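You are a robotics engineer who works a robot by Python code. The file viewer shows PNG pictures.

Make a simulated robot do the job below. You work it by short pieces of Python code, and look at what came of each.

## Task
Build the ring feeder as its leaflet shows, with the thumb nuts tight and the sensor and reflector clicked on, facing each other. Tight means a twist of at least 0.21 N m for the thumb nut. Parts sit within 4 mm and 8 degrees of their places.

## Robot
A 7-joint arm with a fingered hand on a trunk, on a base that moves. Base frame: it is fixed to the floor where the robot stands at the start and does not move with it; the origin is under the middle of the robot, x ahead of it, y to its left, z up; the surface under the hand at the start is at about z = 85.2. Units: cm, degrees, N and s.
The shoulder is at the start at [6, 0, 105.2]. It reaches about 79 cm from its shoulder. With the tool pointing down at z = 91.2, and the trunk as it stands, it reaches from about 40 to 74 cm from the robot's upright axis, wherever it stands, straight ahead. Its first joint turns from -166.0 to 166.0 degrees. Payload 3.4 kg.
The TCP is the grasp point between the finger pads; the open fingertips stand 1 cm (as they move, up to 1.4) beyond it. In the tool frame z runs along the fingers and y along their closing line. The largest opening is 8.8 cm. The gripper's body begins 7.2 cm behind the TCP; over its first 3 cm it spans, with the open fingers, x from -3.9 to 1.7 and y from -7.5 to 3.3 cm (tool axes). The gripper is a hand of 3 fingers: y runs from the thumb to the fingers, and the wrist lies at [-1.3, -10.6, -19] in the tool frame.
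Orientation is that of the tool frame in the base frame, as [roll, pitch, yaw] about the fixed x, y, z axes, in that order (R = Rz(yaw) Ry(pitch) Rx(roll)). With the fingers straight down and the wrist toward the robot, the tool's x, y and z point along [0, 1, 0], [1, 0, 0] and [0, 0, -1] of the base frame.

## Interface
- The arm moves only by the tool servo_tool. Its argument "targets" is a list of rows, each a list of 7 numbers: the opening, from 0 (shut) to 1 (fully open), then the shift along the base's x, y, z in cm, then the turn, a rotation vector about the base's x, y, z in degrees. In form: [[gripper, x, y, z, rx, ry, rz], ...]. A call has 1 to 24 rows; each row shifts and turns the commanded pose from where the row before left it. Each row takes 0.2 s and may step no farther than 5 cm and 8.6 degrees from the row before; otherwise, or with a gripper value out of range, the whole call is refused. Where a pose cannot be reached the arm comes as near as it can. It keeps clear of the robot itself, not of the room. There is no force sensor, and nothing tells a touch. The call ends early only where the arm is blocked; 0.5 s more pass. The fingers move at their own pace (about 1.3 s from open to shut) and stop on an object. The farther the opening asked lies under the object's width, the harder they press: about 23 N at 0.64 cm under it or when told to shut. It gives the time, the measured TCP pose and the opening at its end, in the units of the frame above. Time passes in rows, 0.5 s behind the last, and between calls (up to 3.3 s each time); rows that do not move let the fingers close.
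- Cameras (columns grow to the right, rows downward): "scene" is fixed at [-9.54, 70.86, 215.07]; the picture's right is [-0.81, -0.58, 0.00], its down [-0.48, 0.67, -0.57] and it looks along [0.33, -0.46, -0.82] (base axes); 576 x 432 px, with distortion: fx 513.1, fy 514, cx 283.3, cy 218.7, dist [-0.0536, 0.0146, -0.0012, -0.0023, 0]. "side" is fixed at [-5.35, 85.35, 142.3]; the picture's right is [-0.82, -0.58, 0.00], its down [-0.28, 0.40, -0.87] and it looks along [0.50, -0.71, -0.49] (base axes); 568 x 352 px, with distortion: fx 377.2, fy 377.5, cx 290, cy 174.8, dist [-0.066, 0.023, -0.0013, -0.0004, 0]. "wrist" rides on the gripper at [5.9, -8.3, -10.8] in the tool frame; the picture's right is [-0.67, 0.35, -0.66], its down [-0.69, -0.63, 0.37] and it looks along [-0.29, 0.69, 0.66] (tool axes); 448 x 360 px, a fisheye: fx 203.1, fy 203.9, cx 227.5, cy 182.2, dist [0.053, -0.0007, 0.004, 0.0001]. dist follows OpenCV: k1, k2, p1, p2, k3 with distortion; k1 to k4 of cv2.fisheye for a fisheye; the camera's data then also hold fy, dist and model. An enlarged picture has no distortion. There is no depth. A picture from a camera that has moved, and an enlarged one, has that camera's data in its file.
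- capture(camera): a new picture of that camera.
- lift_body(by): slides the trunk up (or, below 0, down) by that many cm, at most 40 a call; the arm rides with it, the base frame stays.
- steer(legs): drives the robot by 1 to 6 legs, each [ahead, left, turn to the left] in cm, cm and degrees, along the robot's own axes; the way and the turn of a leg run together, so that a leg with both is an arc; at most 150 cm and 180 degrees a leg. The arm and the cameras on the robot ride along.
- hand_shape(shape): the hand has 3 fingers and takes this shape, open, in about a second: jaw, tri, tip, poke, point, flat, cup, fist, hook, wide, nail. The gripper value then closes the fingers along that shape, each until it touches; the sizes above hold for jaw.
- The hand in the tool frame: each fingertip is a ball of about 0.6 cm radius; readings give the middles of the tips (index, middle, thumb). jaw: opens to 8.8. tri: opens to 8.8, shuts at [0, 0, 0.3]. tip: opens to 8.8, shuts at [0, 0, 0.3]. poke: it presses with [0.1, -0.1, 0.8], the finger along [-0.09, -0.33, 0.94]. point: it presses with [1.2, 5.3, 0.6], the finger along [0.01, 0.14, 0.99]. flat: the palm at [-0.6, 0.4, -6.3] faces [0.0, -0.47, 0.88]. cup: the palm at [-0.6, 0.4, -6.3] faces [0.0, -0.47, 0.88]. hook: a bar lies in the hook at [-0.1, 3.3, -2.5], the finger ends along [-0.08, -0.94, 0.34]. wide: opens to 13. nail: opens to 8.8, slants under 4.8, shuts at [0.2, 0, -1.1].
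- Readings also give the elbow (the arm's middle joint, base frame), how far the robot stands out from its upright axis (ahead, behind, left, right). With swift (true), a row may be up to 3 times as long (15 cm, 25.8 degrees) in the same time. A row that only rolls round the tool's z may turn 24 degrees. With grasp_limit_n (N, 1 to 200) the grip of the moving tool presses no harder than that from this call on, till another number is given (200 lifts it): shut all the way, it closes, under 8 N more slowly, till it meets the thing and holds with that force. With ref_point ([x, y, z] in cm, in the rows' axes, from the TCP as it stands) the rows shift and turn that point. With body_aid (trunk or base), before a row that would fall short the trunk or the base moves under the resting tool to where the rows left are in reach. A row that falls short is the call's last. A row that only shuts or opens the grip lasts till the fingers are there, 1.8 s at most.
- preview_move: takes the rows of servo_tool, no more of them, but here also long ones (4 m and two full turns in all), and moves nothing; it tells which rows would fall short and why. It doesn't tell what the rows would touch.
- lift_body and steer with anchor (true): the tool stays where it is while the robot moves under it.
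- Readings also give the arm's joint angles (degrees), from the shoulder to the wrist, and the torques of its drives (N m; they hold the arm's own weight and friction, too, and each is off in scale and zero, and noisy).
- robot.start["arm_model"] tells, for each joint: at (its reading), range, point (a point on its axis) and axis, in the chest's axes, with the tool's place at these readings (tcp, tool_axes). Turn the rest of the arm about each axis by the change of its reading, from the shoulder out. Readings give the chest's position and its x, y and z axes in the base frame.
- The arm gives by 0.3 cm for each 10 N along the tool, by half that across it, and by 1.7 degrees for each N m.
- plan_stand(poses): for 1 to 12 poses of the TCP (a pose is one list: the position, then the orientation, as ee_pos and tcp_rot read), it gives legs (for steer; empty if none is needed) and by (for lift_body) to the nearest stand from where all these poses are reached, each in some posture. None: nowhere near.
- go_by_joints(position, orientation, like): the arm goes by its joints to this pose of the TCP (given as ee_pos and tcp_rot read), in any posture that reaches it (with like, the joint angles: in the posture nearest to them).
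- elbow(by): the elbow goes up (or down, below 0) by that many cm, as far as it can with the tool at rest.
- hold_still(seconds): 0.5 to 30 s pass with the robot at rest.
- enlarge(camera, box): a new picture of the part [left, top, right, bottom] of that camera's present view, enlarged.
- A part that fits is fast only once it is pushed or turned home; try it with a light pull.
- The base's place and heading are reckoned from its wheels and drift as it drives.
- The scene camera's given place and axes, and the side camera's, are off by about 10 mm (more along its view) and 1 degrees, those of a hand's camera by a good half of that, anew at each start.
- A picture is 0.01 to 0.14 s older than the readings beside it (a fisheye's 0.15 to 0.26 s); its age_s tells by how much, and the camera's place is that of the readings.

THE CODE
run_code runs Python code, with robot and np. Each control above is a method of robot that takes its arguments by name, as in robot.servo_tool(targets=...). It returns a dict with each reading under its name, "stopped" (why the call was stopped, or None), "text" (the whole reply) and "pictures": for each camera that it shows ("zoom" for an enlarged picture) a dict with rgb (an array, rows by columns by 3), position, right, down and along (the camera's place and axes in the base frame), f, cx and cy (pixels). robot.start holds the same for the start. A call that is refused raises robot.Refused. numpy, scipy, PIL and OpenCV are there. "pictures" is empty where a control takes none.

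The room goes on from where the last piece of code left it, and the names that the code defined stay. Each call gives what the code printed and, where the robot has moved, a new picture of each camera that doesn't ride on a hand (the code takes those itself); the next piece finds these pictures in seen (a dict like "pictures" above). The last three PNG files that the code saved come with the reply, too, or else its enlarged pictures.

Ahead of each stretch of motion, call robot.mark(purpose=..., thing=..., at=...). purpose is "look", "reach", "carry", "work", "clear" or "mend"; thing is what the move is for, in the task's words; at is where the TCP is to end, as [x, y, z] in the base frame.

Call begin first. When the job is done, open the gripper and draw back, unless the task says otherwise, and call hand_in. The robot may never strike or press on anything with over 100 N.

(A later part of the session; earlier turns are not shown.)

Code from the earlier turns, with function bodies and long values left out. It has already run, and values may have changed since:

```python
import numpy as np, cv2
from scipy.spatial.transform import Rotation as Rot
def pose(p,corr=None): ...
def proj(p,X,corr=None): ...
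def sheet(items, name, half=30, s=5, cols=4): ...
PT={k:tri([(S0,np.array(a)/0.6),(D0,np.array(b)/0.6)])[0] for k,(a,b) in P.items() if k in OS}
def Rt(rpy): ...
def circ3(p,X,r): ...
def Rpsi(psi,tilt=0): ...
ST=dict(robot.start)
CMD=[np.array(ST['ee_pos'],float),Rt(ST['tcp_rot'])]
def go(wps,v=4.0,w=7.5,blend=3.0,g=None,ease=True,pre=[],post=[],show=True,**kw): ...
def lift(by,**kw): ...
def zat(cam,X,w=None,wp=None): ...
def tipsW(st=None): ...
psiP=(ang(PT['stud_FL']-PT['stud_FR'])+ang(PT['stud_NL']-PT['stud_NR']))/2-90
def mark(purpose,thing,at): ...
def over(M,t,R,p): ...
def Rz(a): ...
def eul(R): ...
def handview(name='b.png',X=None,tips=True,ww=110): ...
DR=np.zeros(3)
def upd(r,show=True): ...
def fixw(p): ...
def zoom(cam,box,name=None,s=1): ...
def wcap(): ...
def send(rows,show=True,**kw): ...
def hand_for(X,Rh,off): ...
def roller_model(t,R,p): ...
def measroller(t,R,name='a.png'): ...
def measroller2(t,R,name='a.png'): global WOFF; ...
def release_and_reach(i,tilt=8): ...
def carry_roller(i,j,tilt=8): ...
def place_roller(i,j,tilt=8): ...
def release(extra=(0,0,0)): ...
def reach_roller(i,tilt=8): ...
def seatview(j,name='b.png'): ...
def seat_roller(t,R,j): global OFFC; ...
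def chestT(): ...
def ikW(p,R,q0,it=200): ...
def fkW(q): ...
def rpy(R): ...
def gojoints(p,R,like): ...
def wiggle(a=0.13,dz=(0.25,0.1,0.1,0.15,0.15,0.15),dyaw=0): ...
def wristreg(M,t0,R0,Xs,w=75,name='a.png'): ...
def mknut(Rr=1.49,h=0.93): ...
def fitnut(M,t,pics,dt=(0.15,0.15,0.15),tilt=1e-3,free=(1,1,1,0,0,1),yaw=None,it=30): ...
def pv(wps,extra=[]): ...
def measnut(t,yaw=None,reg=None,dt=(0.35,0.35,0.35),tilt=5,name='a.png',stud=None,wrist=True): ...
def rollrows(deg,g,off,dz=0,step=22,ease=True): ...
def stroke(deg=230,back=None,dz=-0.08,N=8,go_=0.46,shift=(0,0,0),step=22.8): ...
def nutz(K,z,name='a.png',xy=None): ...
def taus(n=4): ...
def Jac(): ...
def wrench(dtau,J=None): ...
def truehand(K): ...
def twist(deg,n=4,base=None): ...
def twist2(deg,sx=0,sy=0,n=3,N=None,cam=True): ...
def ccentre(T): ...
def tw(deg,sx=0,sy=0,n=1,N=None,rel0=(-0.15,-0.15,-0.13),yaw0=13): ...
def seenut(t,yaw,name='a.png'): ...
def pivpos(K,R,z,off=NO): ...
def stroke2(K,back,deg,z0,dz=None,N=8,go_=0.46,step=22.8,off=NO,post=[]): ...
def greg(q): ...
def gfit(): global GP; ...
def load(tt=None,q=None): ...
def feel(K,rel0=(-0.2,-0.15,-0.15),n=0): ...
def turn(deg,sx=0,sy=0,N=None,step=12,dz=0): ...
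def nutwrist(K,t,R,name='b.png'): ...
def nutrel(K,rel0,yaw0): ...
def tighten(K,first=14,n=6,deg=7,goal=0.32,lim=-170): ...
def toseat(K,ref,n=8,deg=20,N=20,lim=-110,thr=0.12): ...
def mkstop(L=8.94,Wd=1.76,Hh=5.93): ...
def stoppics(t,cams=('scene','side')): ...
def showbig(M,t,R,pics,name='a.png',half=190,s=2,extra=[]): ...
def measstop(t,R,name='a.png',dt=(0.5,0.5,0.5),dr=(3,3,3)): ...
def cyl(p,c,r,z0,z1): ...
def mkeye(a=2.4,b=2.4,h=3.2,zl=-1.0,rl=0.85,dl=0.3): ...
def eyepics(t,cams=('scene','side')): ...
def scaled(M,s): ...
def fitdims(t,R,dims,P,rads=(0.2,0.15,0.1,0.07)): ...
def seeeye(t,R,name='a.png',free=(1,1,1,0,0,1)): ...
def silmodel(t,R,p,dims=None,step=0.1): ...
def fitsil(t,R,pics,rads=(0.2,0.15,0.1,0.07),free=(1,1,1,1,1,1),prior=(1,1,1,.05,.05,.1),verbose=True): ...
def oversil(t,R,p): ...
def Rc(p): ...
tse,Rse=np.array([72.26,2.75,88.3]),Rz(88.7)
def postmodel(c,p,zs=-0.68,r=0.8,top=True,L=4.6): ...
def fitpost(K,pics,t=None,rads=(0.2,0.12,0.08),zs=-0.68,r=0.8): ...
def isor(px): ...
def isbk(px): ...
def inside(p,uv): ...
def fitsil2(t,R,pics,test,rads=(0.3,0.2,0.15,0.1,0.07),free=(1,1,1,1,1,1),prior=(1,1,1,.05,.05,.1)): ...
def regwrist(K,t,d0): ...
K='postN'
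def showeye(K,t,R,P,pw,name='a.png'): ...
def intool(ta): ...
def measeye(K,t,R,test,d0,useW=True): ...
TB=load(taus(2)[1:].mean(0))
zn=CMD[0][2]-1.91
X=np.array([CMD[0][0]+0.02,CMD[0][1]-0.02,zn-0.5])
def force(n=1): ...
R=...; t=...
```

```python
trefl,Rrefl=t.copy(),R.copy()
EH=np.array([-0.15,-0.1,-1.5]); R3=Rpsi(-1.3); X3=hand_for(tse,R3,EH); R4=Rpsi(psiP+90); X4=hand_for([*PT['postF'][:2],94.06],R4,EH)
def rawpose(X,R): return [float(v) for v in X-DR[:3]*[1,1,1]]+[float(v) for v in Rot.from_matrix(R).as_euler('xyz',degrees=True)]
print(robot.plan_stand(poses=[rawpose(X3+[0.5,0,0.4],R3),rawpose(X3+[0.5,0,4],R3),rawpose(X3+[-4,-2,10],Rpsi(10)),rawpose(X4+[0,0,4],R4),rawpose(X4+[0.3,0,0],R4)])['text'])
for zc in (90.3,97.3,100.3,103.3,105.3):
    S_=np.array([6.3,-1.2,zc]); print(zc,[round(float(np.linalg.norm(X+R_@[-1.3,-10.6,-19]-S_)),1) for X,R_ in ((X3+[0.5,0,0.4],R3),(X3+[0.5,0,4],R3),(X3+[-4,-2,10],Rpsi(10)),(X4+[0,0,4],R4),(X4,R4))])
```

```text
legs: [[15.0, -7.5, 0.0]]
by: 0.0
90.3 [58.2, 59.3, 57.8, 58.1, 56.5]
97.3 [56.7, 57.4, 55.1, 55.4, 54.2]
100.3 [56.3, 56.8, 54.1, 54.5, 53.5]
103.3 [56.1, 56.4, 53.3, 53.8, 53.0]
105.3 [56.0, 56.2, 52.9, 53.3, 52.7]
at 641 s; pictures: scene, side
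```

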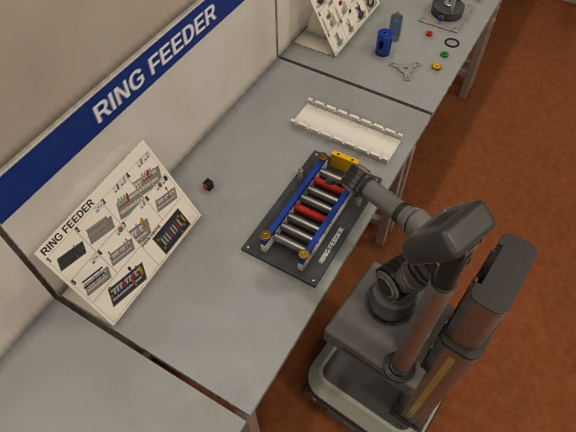

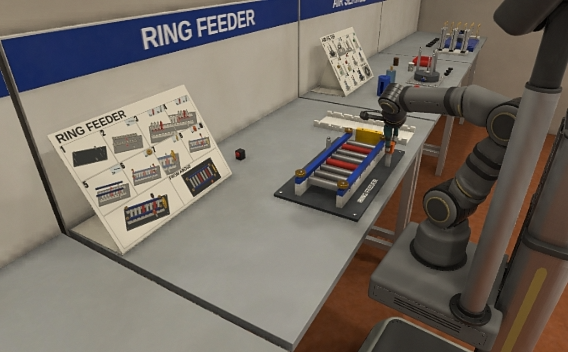

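```python
print([ (j['range']) for j in robot.start['arm_model']['joints']] if isinstance(robot.start['arm_model'],dict) and 'joints' in robot.start['arm_model'] else robot.start['arm_model'])
for by in (8,12,15):
    for nm,X,R_,q0 in (('pick',X3+[0.5,0,0.4],R3,[20,50,10,40,-5,50,0]),('hov',X3+[0.5,0,4],R3,[20,50,10,40,-5,50,0]),('mid',X3+[-4,-2,10],Rpsi(10),[20,50,10,40,-5,50,0]),('hovF',X4+[0,0,3],R4,[50,50,20,40,30,100,-120]),('F',X4,R4,[50,50,20,40,30,100,-120])):
        r=ikW(X-[0,0,by],R_,q0); print(by,nm,[np.round(np.degrees(r[0]),0)]+[np.round(x,2) for x in r[1:]] if isinstance(r,tuple) else r)
```

```text
{'at': [47.04, -21.74, -16.53, 105.78, 27.11, 78.4, -64.94], 'range': [[-164.0, 164.0], [-84.0, 118.0], [-147.0, 147.0], [2.0, 147.0], [-164.0, 164.0], [-115.0, 115.0], [-172.0, 172.0]], 'point': [[6.08, -0.03, -15.32], [6.09, -0.03, 0.03], [4.13, 2.08, 7.29], [0.91, 4.12, 25.44], [4.94, -4.6, 29.71], [14.5, -23.34, 31.58], [18.71, -23.34, 25.98]], 'axis': [[-0.0009, 0.0003, -1.0], [0.7318, 0.6815, -0.0004], [-0.2516, 0.2708, 0.9292], [0.8818, 0.4599, 0.1048], [0.4524, -0.8874, 0.0884], [0.724, 0.4233, 0.5446], [0.601, 0.0003, -0.7992]], 'slides': [False, False, False, False, False, False, False], 'tcp': [25.07, -22.07, 12.59], 'tool_axes': [[0.0001, 1.0, 0.0004], [1.0, -0.0001, -0.001], [-0.001, 0.0004, -1.0]]}
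8 pick [array([ -1.,  61.,   7.,  38., -11.,  44.,   9.]), np.float64(0.0), np.float64(0.0)]
8 hov [array([ -1.,  61.,   7.,  31., -11.,  51.,   8.]), np.float64(0.0), np.float64(0.0)]
8 mid [array([ 9., 44., 16., 52., -6., 49., -8.]), np.float64(0.0), np.float64(0.0)]
8 hovF [array([  53.,   54.,   55.,   52.,   -6.,  101., -105.]), np.float64(0.0), np.float64(0.0)]
8 F [array([  55.,   55.,   55.,   57.,   -7.,   96., -106.]), np.float64(0.0), np.float64(0.0)]
12 pick [array([ -1.,  63.,   6.,  42., -12.,  38.,  10.]), np.float64(0.0), np.float64(0.0)]
12 hov [array([ -1.,  61.,   6.,  39., -11.,  43.,   9.]), np.float64(0.0), np.float64(0.0)]
12 mid [array([10., 44., 16., 58., -6., 42., -8.]), np.float64(0.0), np.float64(0.0)]
12 hovF [array([  56.,   56.,   55.,   58.,   -8.,   95., -106.]), np.float64(0.0), np.float64(0.0)]
12 F [array([  57.,   58.,   56.,   61.,  -10.,   91., -107.]), np.float64(0.0), np.float64(0.0)]
15 pick [array([ -1.,  66.,   5.,  43., -12.,  35.,  11.]), np.float64(0.0), np.float64(0.0)]
15 hov [array([ -1.,  63.,   6.,  42., -12.,  39.,  10.]), np.float64(0.0), np.float64(0.0)]
15 mid [array([10., 46., 16., 62., -7., 37., -8.]), np.float64(0.0), np.float64(0.0)]
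15 hovF [array([  57.,   58.,   56.,   61.,  -10.,   91., -107.]), np.float64(0.0), np.float64(0.0)]
15 F [array([  58.,   61.,   56.,   63.,  -12.,   88., -108.]), np.float64(0.0), np.float64(0.0)]
at 641 s; pictures: none, as the robot has not moved
```

```python
mark('clear','reflector',CMD[0]+[0,0,12])
send([[0.52,0,0,-0.12,0,0,0],[0.52,0,0,0,0,0,0],[0.52,0,0,0,0,0,0]],show=False)
lift(12)
X=X3+[0.35,0.2,0.45]
W=[(X+[-6,-3,9],Rpsi(-10)),(X+[0,0,3.8],R3,0.52,2.2)]
tx=pv(W+[(X,R3),(X+[-0.5,0,3.2],R3),(X+[-6,-4,9.5],Rpsi(15)),(X4+[1.5,1.5,4.8],Rpsi(90)),(X4+[0,0,2],R4),(X4,R4)]); assert tx.startswith('every')
mark('reach','sensor',X+[0,0,3.8])
go(W,v=4.4,w=8.2,post=[[0.52,0,0,0,0,0,0]])
tq,Rq=measeye('postN',trefl,Rrefl,isor,None,useW=False)
wp=wcap(); pr=zat('wrist',tse+[0.4,0,-1.6],90,wp)
sheet([('w',pr,proj(pr,tse+[0.4,0,-1.6]),oversil(tse+[0.4,0.1,0],Rse,pr))],'b.png',half=220,s=2,cols=1)
```

```text
t 644.7 pos [30.16, -18.49, 104.61] psi -80.21 err [ 0.29 -0.01 -0.46] [0.12 0.13 0.42] w 4.58 stop None
   q [19.0, -28.9, 0.6, 131.4, -37.4, 62.7, 75.4] tau [-0.16, -1.46, 0.38, -5.47, -0.33, -0.13, 0.03]
every row is in reach
t 648.2 pos [72.95, 2.96, 90.49] psi -1.1 err [ 0.24 -0.14 -0.56] [-0.3   0.11  0.2 ] w 4.58 stop None
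   q [4.0, 64.6, 22.4, 35.6, -29.0, 46.1, 14.1] tau [-0.15, -14.73, 1.09, -5.2, -0.13, -0.55, 0.11]
fit  scene:61/0.005 side:108/0.004
fixed [ 29.4  -18.27  94.09] [ 0.74 -0.11  6.94] peg - socket [ 0.02 -0.02  0.74]
at 648 s; pictures: scene, side, a.png, b.png
```

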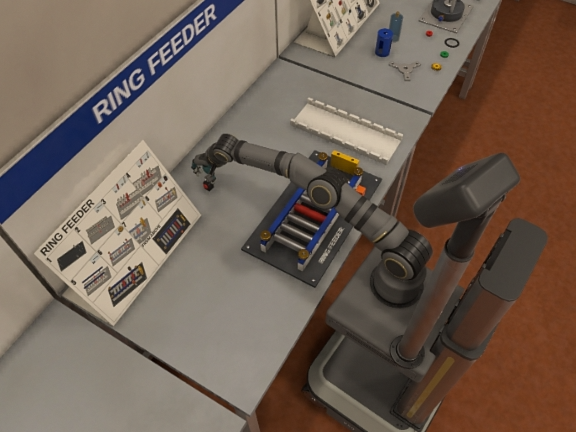

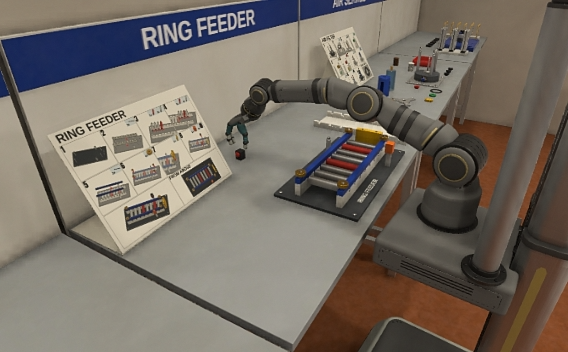

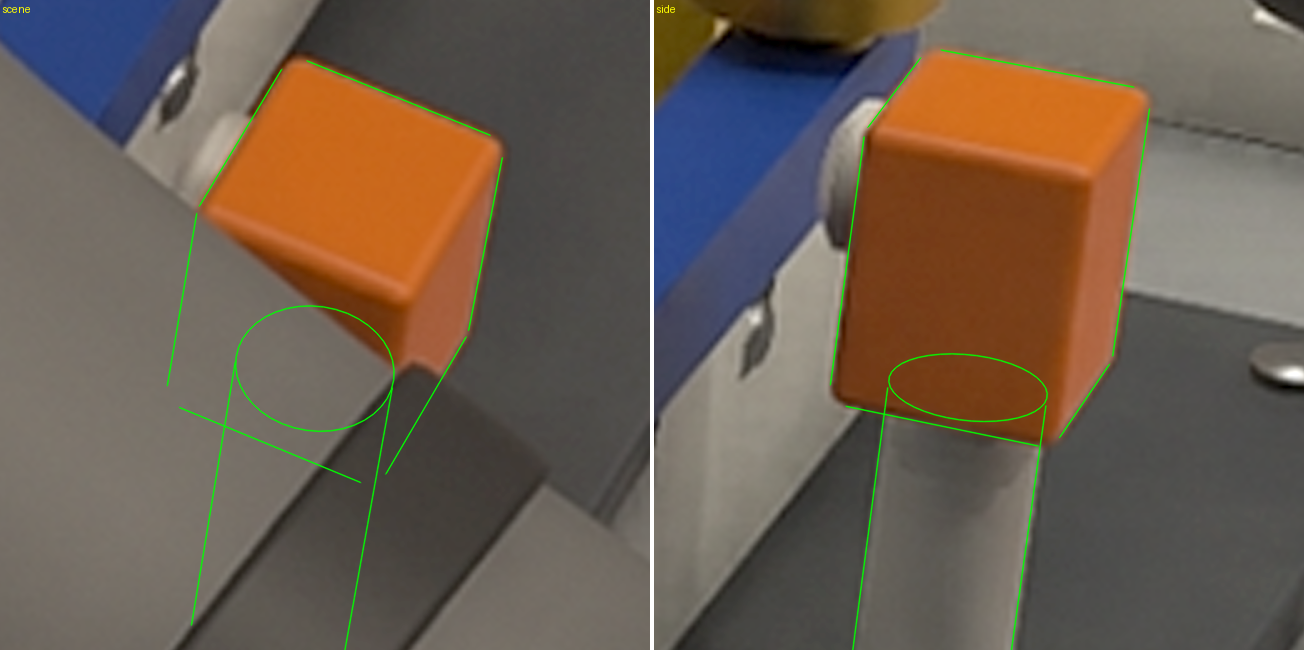

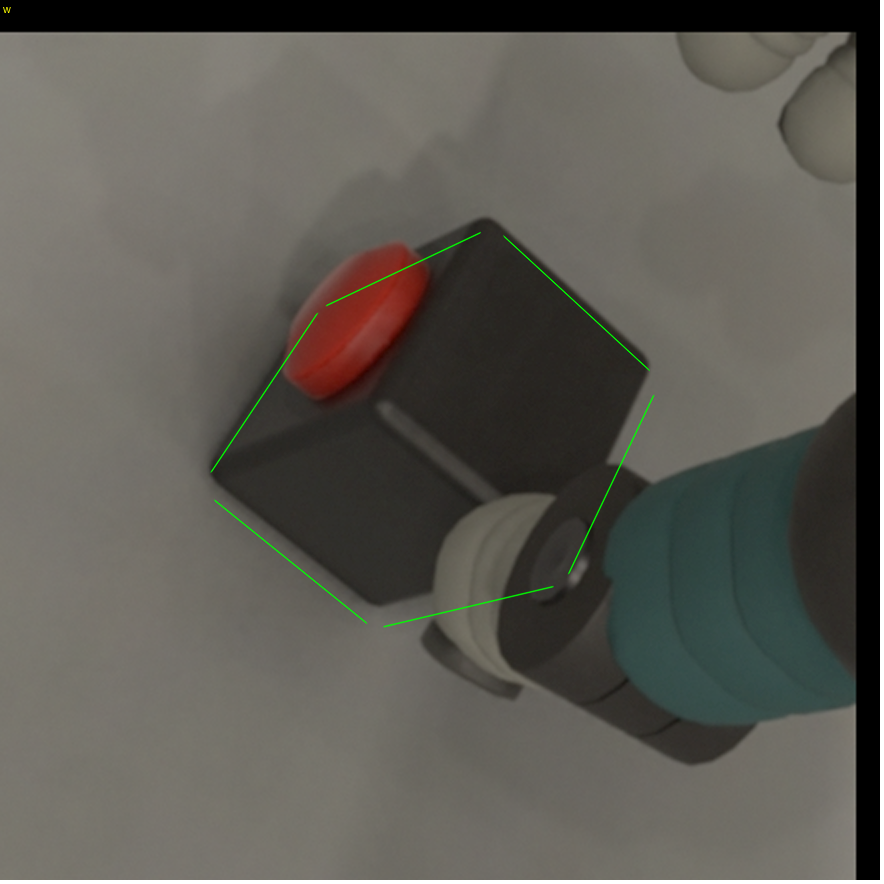

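```python
tse2,Rse2=fitsil(tse,Rse,eyepics(tse),free=(1,1,1,0,0,1)); print(tse2,eul(Rse2))
ta,Ra=fitsil2(tse+[0.5,0.2,0],Rse,[pr],isbk,rads=(0.3,0.2,0.15,0.1,0.07),free=(1,1,1,0,0,1)); Rh=Rt(ST['tcp_rot']); print(ta,eul(Ra),'in tool',intool(ta),'offset',tse-ta)
tb,Rb2=fitsil2(np.array([ta[0],ta[1],88.25]),Rse,[pr],isbk,rads=(0.3,0.2,0.15,0.1,0.07),free=(1,1,0,0,0,1)); print(tb,eul(Rb2),'offset',tse-tb)
off=tse-ta
sheet([('w',pr,proj(pr,ta-[0,0,1.6]),oversil(ta,Ra,pr))],'b.png',half=220,s=2,cols=1)
P=eyepics(tse+[0,0,2])
sheet([(p['cam'],p,proj(p,tse+[0,0,0.6]),oversil(tse,Rse,p)+[circ3(p,tt+off,0.6) for tt in tipsW()]) for p in P],'a.png',half=75,s=5,cols=2)
```

```text
fit  scene:84/0.013 side:108/0.016
[72.29  2.71 88.28] [ 0.   0.  89.2]
fit  wrist:70/0.002
[72.92  2.86 88.05] [ 0.    0.   89.32] in tool [-0.09 -0.02  2.44] offset [-0.66 -0.11  0.25]
fit  wrist:66/0.016
[72.82  2.94 88.25] [ 0.   0.  90.9] offset [-0.56 -0.19  0.05]
at 648 s; pictures: b.png, a.png
```

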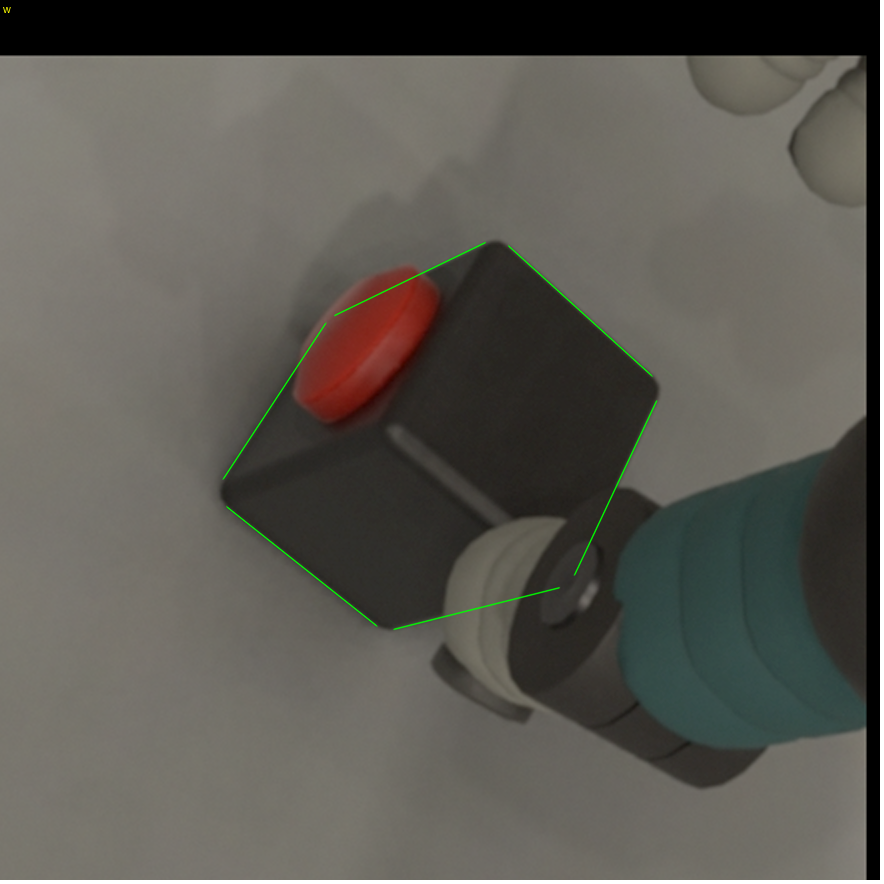

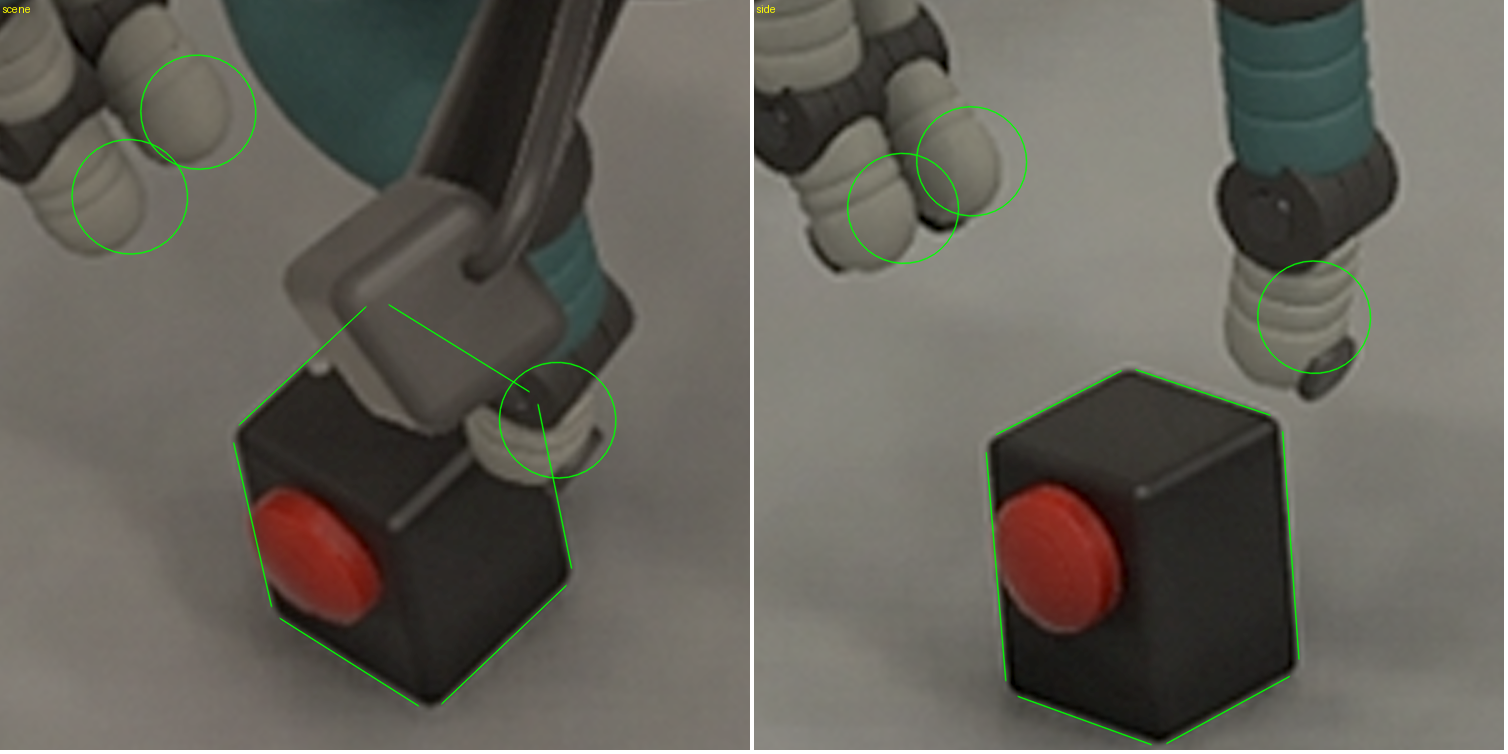

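```python
old=ST['ee_pos']; upd(robot.hold_still(seconds=0.5)); print(old,ST['ee_pos'],ST['fingertips'])
wp=wcap(); Rh=Rt(ST['tcp_rot']); print('cam in tool',Rh.T@(pose(wp)[0]-np.array(ST['ee_pos'])),'old cam',Rh.T@(pose(pr)[0]-np.array(old)))
pr=zat('wrist',tse+[0.8,0,0],130,wp)
ta,Ra=fitsil2(ta,Rse,[pr],isbk,rads=(0.3,0.2,0.15,0.1,0.07),free=(1,1,1,0,0,1)); off=tse-ta; print(ta,intool(ta),off)
sheet([('w',pr,proj(pr,tse+[0.8,0,0]),oversil(ta,Ra,pr)+[circ3(pr,tt,0.6) for tt in tipsW()])],'b.png',half=220,s=2,cols=1)
P=eyepics(tse+[0,0,2])
sheet([(p['cam'],p,proj(p,tse+[0,0,0.6]),oversil(tse,Rse,p)+[circ3(p,tt+off,0.6) for tt in tipsW()]) for p in P],'a.png',half=75,s=5,cols=2)
```

```text
t 648.7 pos [72.97, 2.96, 90.51] psi -1.1 err [ 0.26 -0.14 -0.54] [-0.2  0.   0.2] w 4.58 stop None
   q [4.0, 64.5, 22.3, 35.7, -29.0, 46.0, 14.2] tau [0.16, -15.6, 1.38, -4.85, -0.09, -0.5, 0.07]
[72.95, 2.96, 90.49] [72.97, 2.96, 90.51] [[0.39, 2.73, 0.38], [-0.87, 2.89, 0.33], [0.04, -2.98, 0.29]]
cam in tool [  6.    -8.59 -11.08] old cam [  6.    -8.57 -11.08]
fit  wrist:70/0.002
[72.88  2.8  88.15] [-0.16 -0.08  2.36] [-0.62 -0.05  0.15]
at 649 s; pictures: scene, side, b.png, a.png
```

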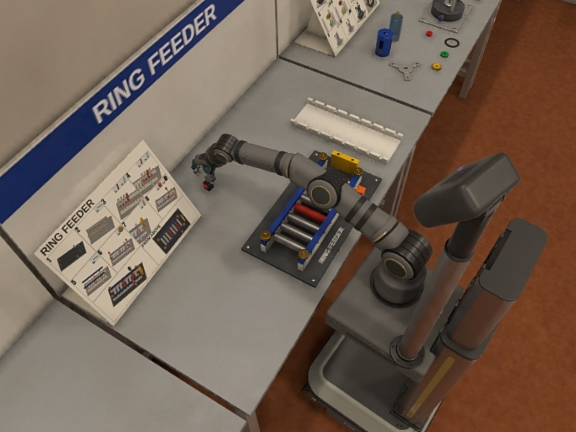

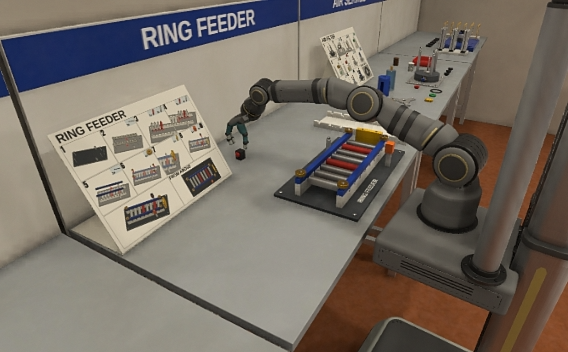

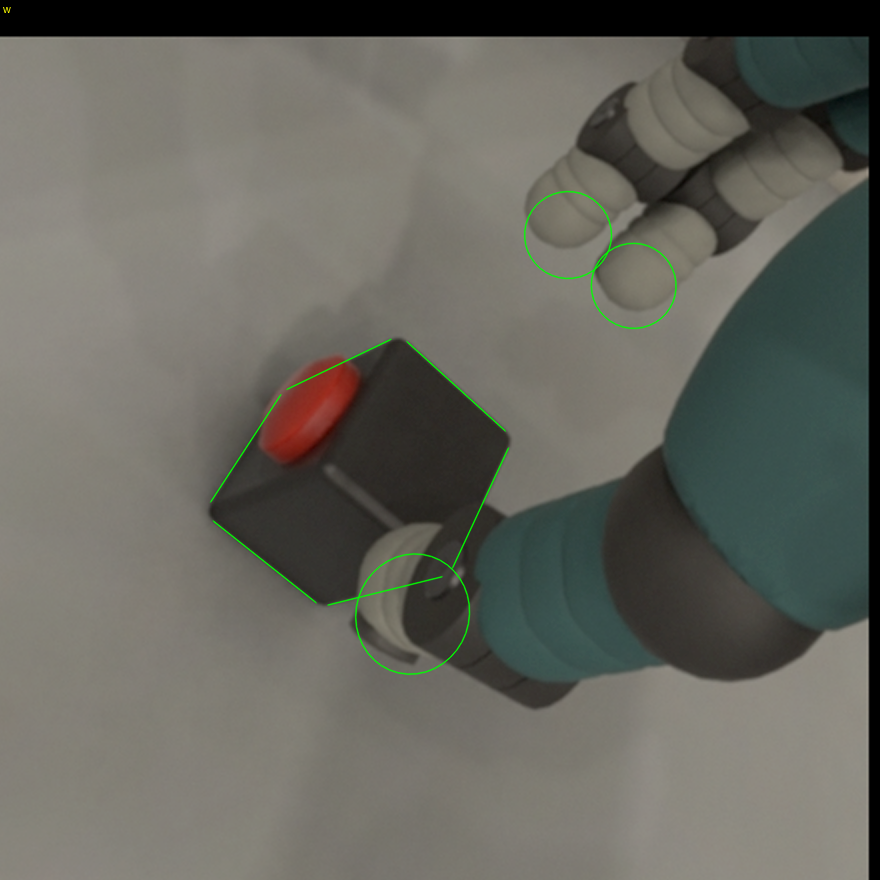

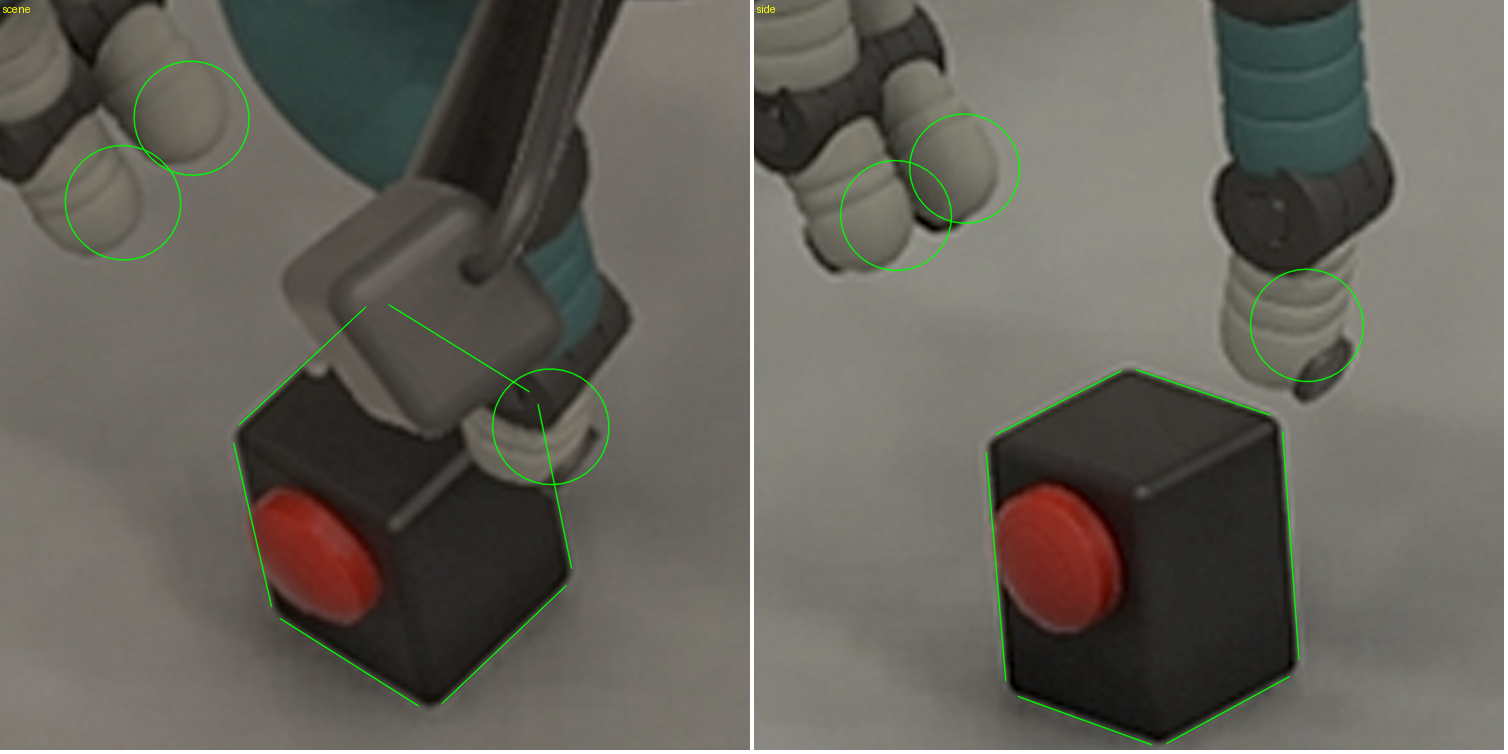

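```python
X=CMD[0]+[-0.2,-0.2,-3.97]
mark('reach','sensor',X)
go([(X+[0,0,2.6],R3),(X,R3)],v=1.3,blend=0.6,post=[[0.52,0,0,0,0,0,0],[0,0,0,0,0,0,0]],grasp_limit_n=11)
print(ST['fingertips']); assert 1.5<ST['width']<2.6
K='postF'; top=PT[K]+[0,0,0.8+3.2]; R4=Rpsi(psiP+90-0.3); H=hand_for(top,R4,EH)+[0.25,-0.1,0.4]
W=[(X+[-0.5,0,3.3],R3,0,2.0),(X+[-6,-4,9.3],Rpsi(17)),(H+[1.6,1.4,2.4],Rpsi(89)),(H,R4,0,1.5)]
tx=pv(W+[(H-[0,0,2.3],R4)]); assert tx.startswith('every')
mark('carry','sensor',H)
go(W,v=4.2,w=8.2,blend=2.5,post=[[0]*7]*2)
print(ST['fingertips']); TB=load(taus(1)[1:].mean(0)); print(TB)
handview('b.png',X=top-[0,0,2.6],tips=False,ww=110)
```

```text
t 651.6 pos [72.78, 2.77, 86.51] psi -1.1 err [ 0.27 -0.13 -0.57] [-0.2  0.   0.2] w 1.78 stop None
   q [4.6, 65.3, 20.7, 41.4, -29.6, 39.7, 16.3] tau [0.2, -15.23, 1.51, -4.94, -0.08, -0.43, 0.06]
[[0.52, 1.32, 0.31], [-0.91, 1.42, 0.28], [0.0, -1.84, 0.22]]
every row is in reach
t 655.6 pos [50.07, -16.56, 93.69] psi 94.9 err [ 0.1  -0.13 -0.84] [-0.2  -0.02  0.07] w 1.69 stop None
   q [57.6, 62.6, 64.6, 56.6, -17.6, 94.9, -102.8] tau [-0.22, -12.84, 4.14, -2.79, 0.38, 0.12, 0.1]
[[0.52, 1.32, 0.31], [-0.87, 1.45, 0.23], [-0.04, -1.76, 0.29]]
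[-0.15 -0.46 -0.16  0.   -0.01 -0.01 -0.01]
at 656 s; pictures: scene, side, b.png
```

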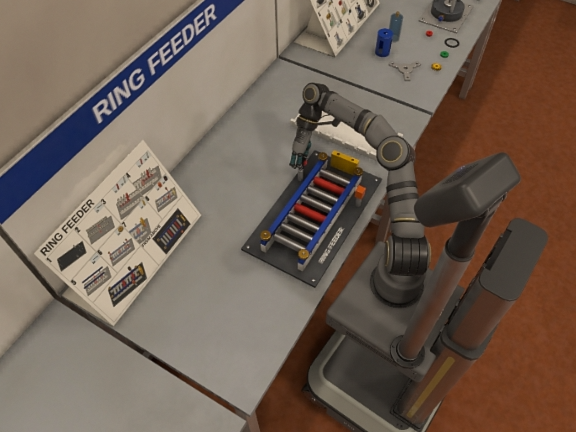

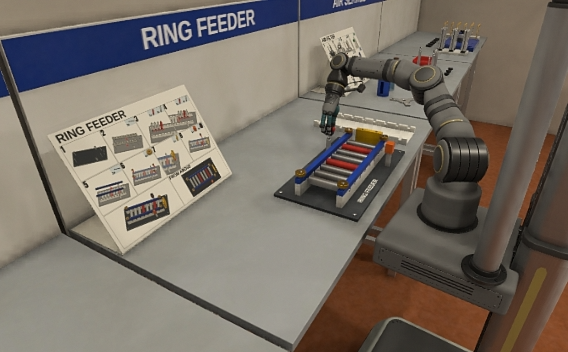

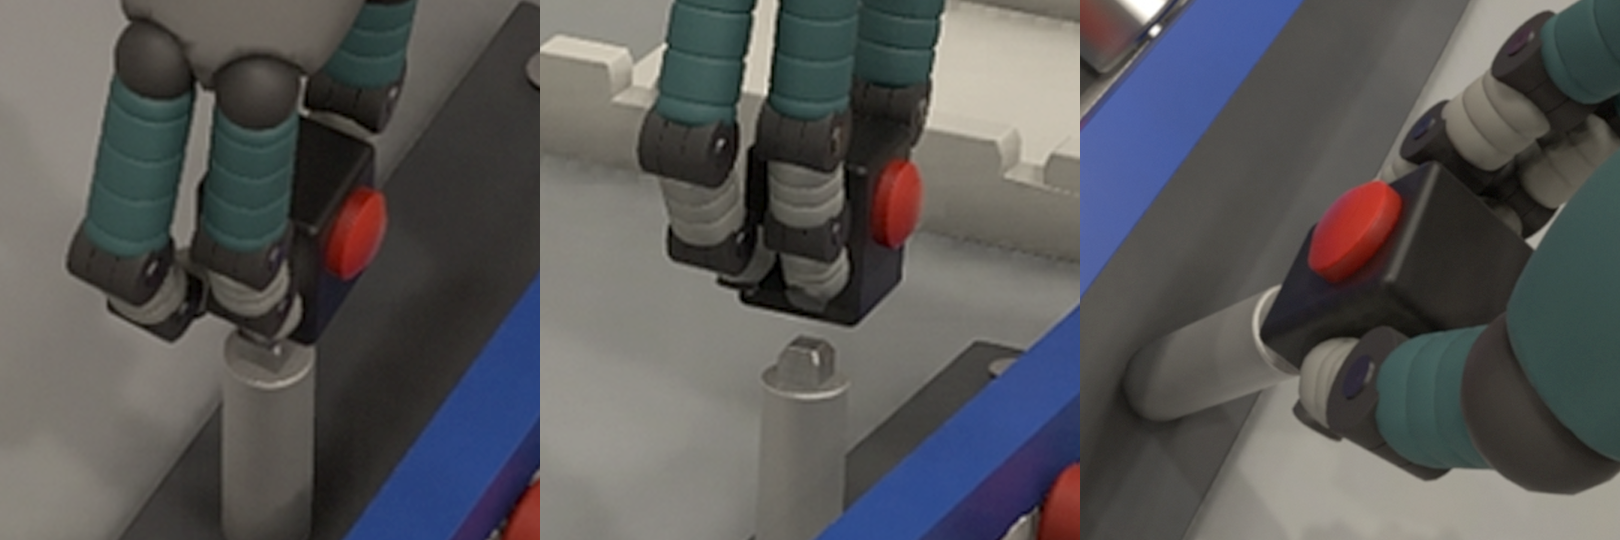

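```python
Rh=Rt(ST['tcp_rot']); t0=np.array(ST['ee_pos'])+Rh@EH+[-0.25,0.15,0.2]
def isbk(px): px=px.astype(float); return (px.max(-1)<60)&(px.max(-1)-px.min(-1)<22)
P=eyepics(t0)
t,R=fitsil2(t0,Rz(psiP+180),P,isbk,rads=(0.4,0.3,0.2),free=(1,1,1,0,0,0)); print(t0,t)
t,R=measeye(K,t,R,isbk,np.array([-0.25,0.15,0.2]))
```

```text
fit  scene:66/0.032 side:80/0.023
[ 49.99 -16.48  95.41] [ 49.81 -16.71  95.62]
post [ 50.43 -16.54  91.63] res 0.005
wrist offset [-0.55  0.12 -0.01]
fit  scene:63/0.008 side:79/0.009
fixed [ 49.78 -16.73  95.63] [  -2.41    1.59 -171.01] peg - socket [ 0.04  0.16 -0.81]
fit  scene:65/0.010 side:80/0.011 wrist:39/0.009
all   [ 49.81 -16.78  95.61] [  -2.89    1.24 -170.57] peg - socket [ 0.03  0.18 -0.79]
at 656 s; pictures: a.png, b.png
```

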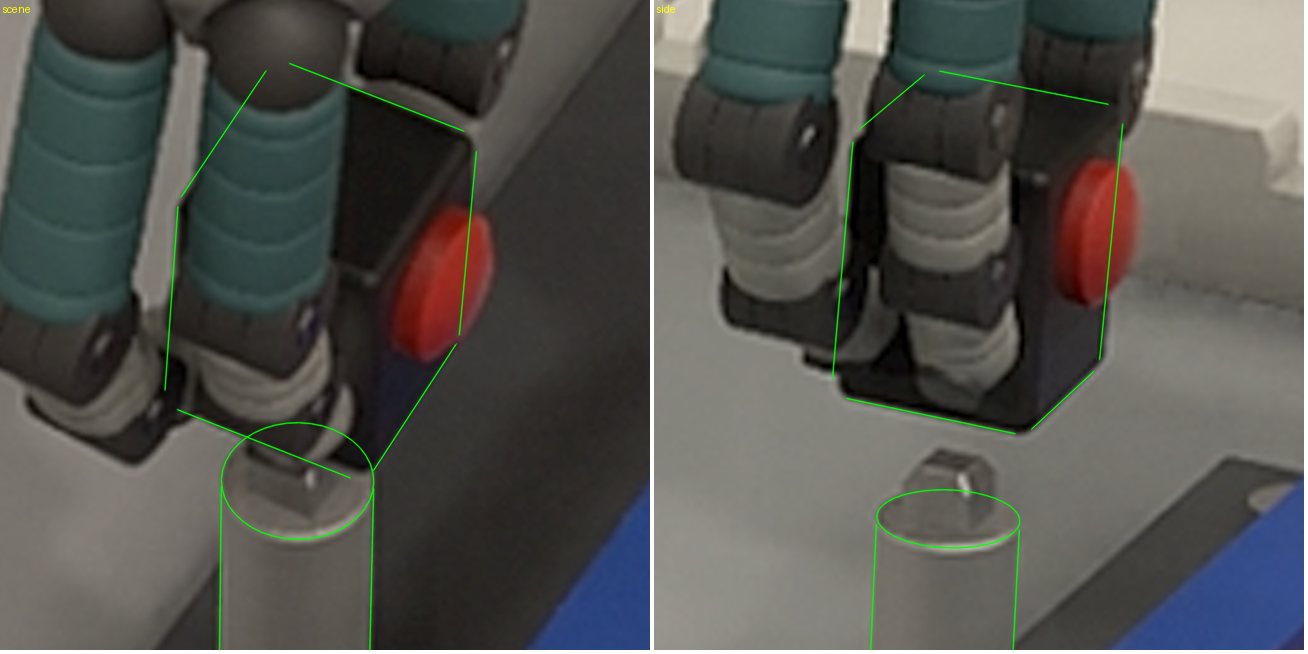

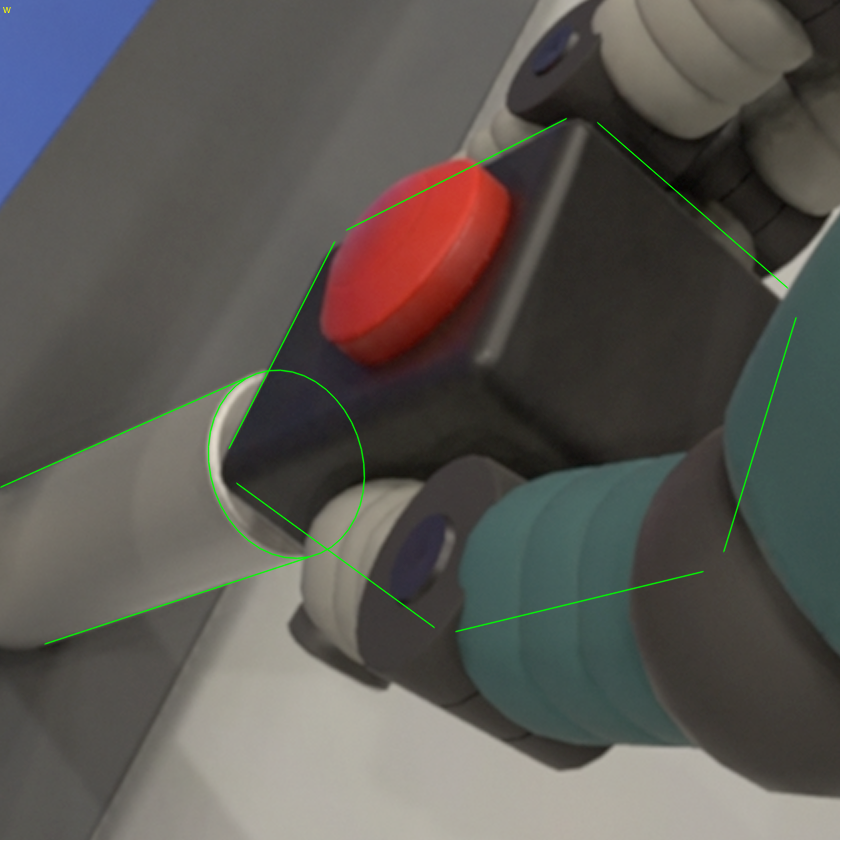

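```python
pb,pw,dd=regwrist(K,t,np.array([-0.5,0.12,0.0]))
def isbk2(px): px=px.astype(float); return (px.max(-1)<75)&(px.max(-1)-px.min(-1)<25)
res_=[]
for y0 in (183,186,189):
    ta,Ra=fitsil2(t+[0.02,0.12,0],Rz(y0),[pw],isbk2,rads=(0.2,0.15,0.1,0.07,0.05),prior=(1,1,1,.03,.03,.08)); print(ta,eul(Ra),'peg - socket',PT[K]-(ta+Ra@[0,0,-3.2])); res_.append((ta,Ra))
ta,Ra=res_[1]
P=eyepics(t)
tf,Rf=fitsil2(ta,Ra,P,isbk,rads=(0.2,0.15,0.1,0.07),free=(1,1,1,0,0,0)); print('fixed',tf,'peg - socket',PT[K]-(tf+Rf@[0,0,-3.2]))
showeye(K,tf,Rf,P,None)
sheet([('w',pw,proj(pw,ta-[0,0,2.2]),oversil(ta,Ra,pw)+over(postmodel(PT[K],pw,zs=-0.75),PT[K],np.eye(3),pw))],'b.png',half=190,s=3,cols=1)
```

```text
post [ 50.44 -16.55  91.66] res 0.005
wrist offset [-0.55  0.13 -0.03]
fit  wrist:46/0.004
[ 49.87 -16.44  95.36] [   3.01    0.57 -172.5 ] peg - socket [-0.05  0.18 -0.54]
fit  wrist:46/0.003
[ 49.88 -16.45  95.37] [   2.98    0.48 -172.49] peg - socket [-0.04  0.19 -0.55]
fit  wrist:47/0.003
[ 49.88 -16.44  95.36] [   3.09    0.54 -172.57] peg - socket [-0.05  0.18 -0.54]
fit  scene:46/0.018 side:38/0.022
fixed [ 49.8  -16.32  95.55] peg - socket [ 0.03  0.06 -0.73]
at 656 s; pictures: a.png, b.png
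```

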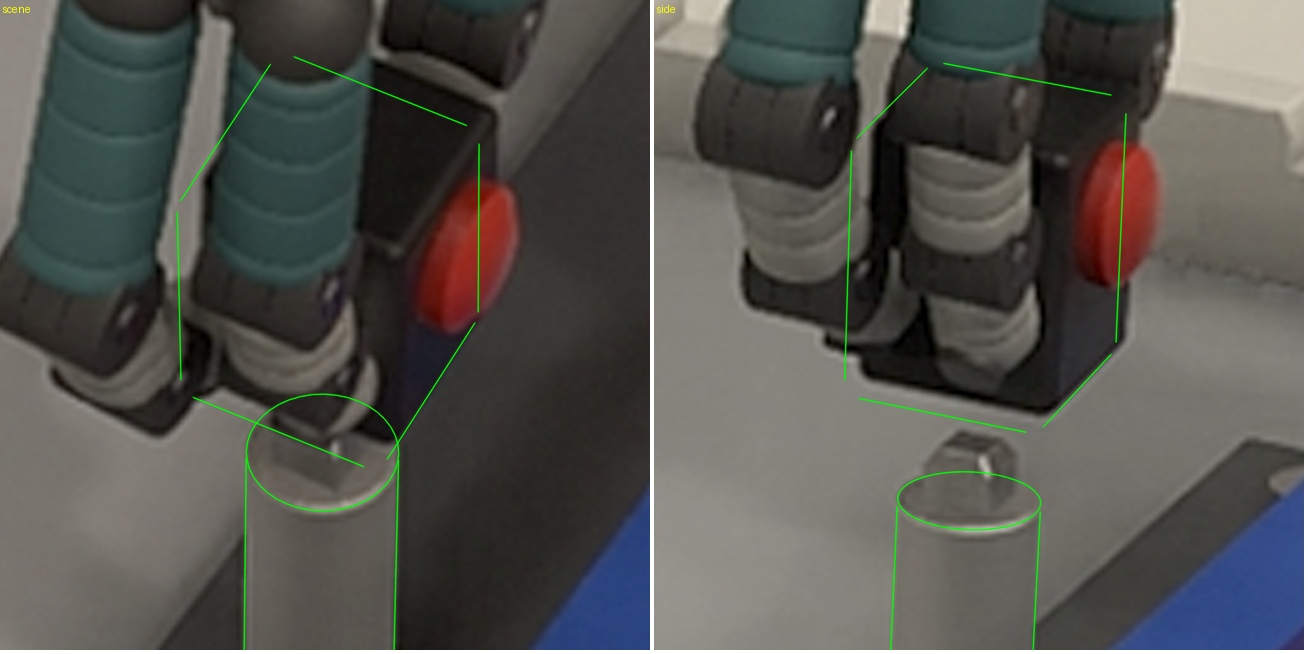

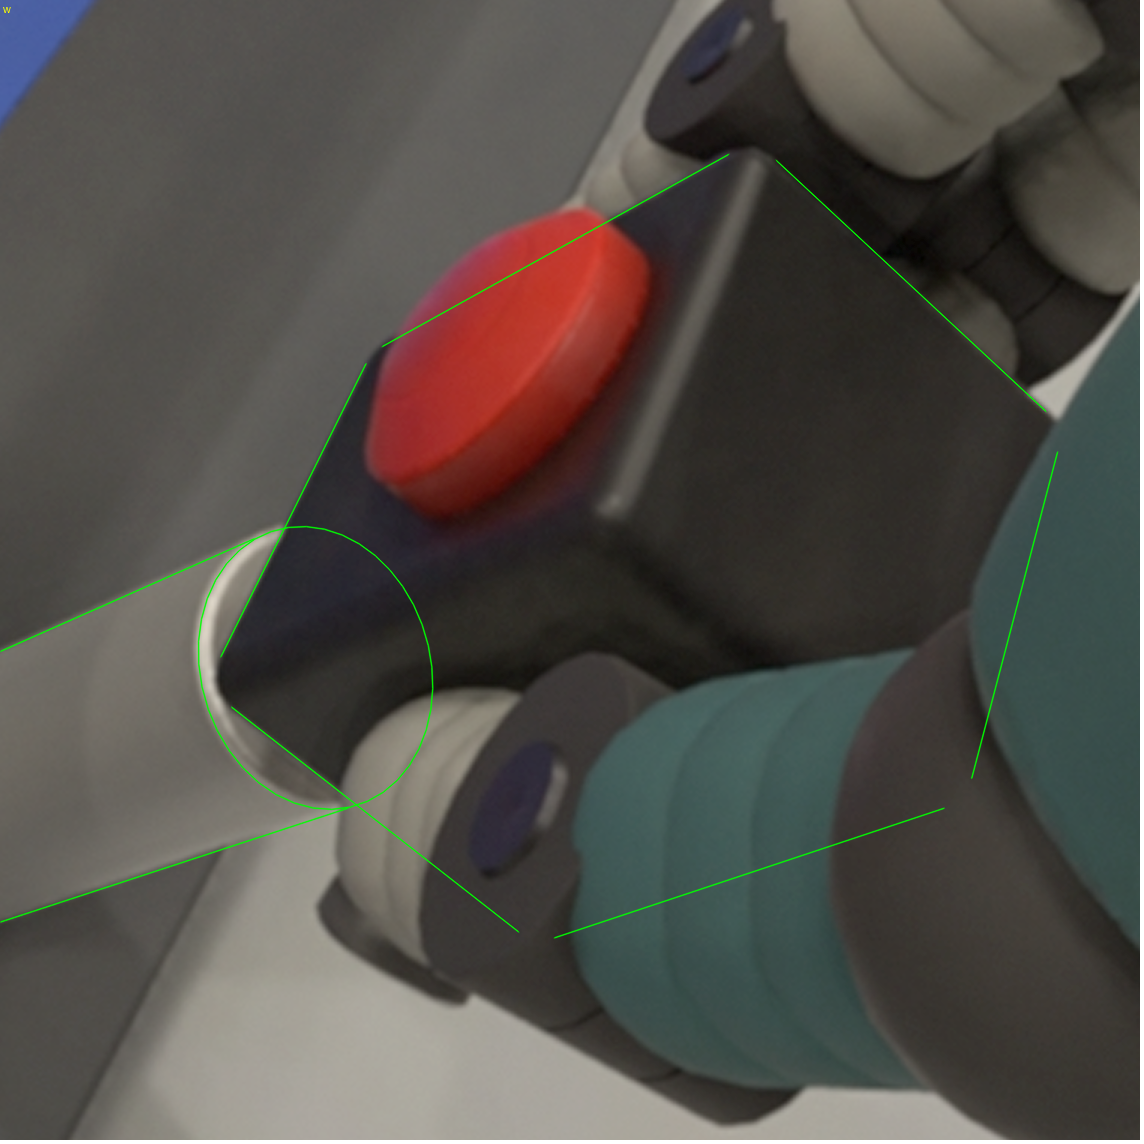

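```python
t1_,R1_=fitsil2(np.array([49.83,-16.62,95.58]),Rz(187.5),P+[pw],isbk,rads=(0.2,0.15,0.1,0.07),free=(1,1,1,0,0,1)); print(t1_,eul(R1_),'peg - socket',PT[K]-(t1_+R1_@[0,0,-3.2]))
t2_,R2_=fitsil2(t1_,R1_,P+[pw],isbk,rads=(0.1,0.07,0.05),prior=(1,1,1,.02,.02,.06)); print(t2_,eul(R2_),'peg - socket',PT[K]-(t2_+R2_@[0,0,-3.2]))
showeye(K,t2_,R2_,P,None)
sheet([('w',pw,proj(pw,t2_-[0,0,2.2]),oversil(t2_,R2_,pw)+over(postmodel(PT[K],pw,zs=-0.75),PT[K],np.eye(3),pw))],'b.png',half=190,s=3,cols=1)
```

```text
fit  scene:64/0.020 side:79/0.014 wrist:38/0.010
[ 49.84 -16.74  95.61] [   0.      0.   -172.66] peg - socket [ 0.04  0.32 -0.78]
fit  scene:65/0.015 side:81/0.008 wrist:36/0.010
[ 49.78 -16.74  95.62] [  -0.47    1.45 -171.98] peg - socket [ 0.02  0.28 -0.79]
at 656 s; pictures: a.png, b.png
```

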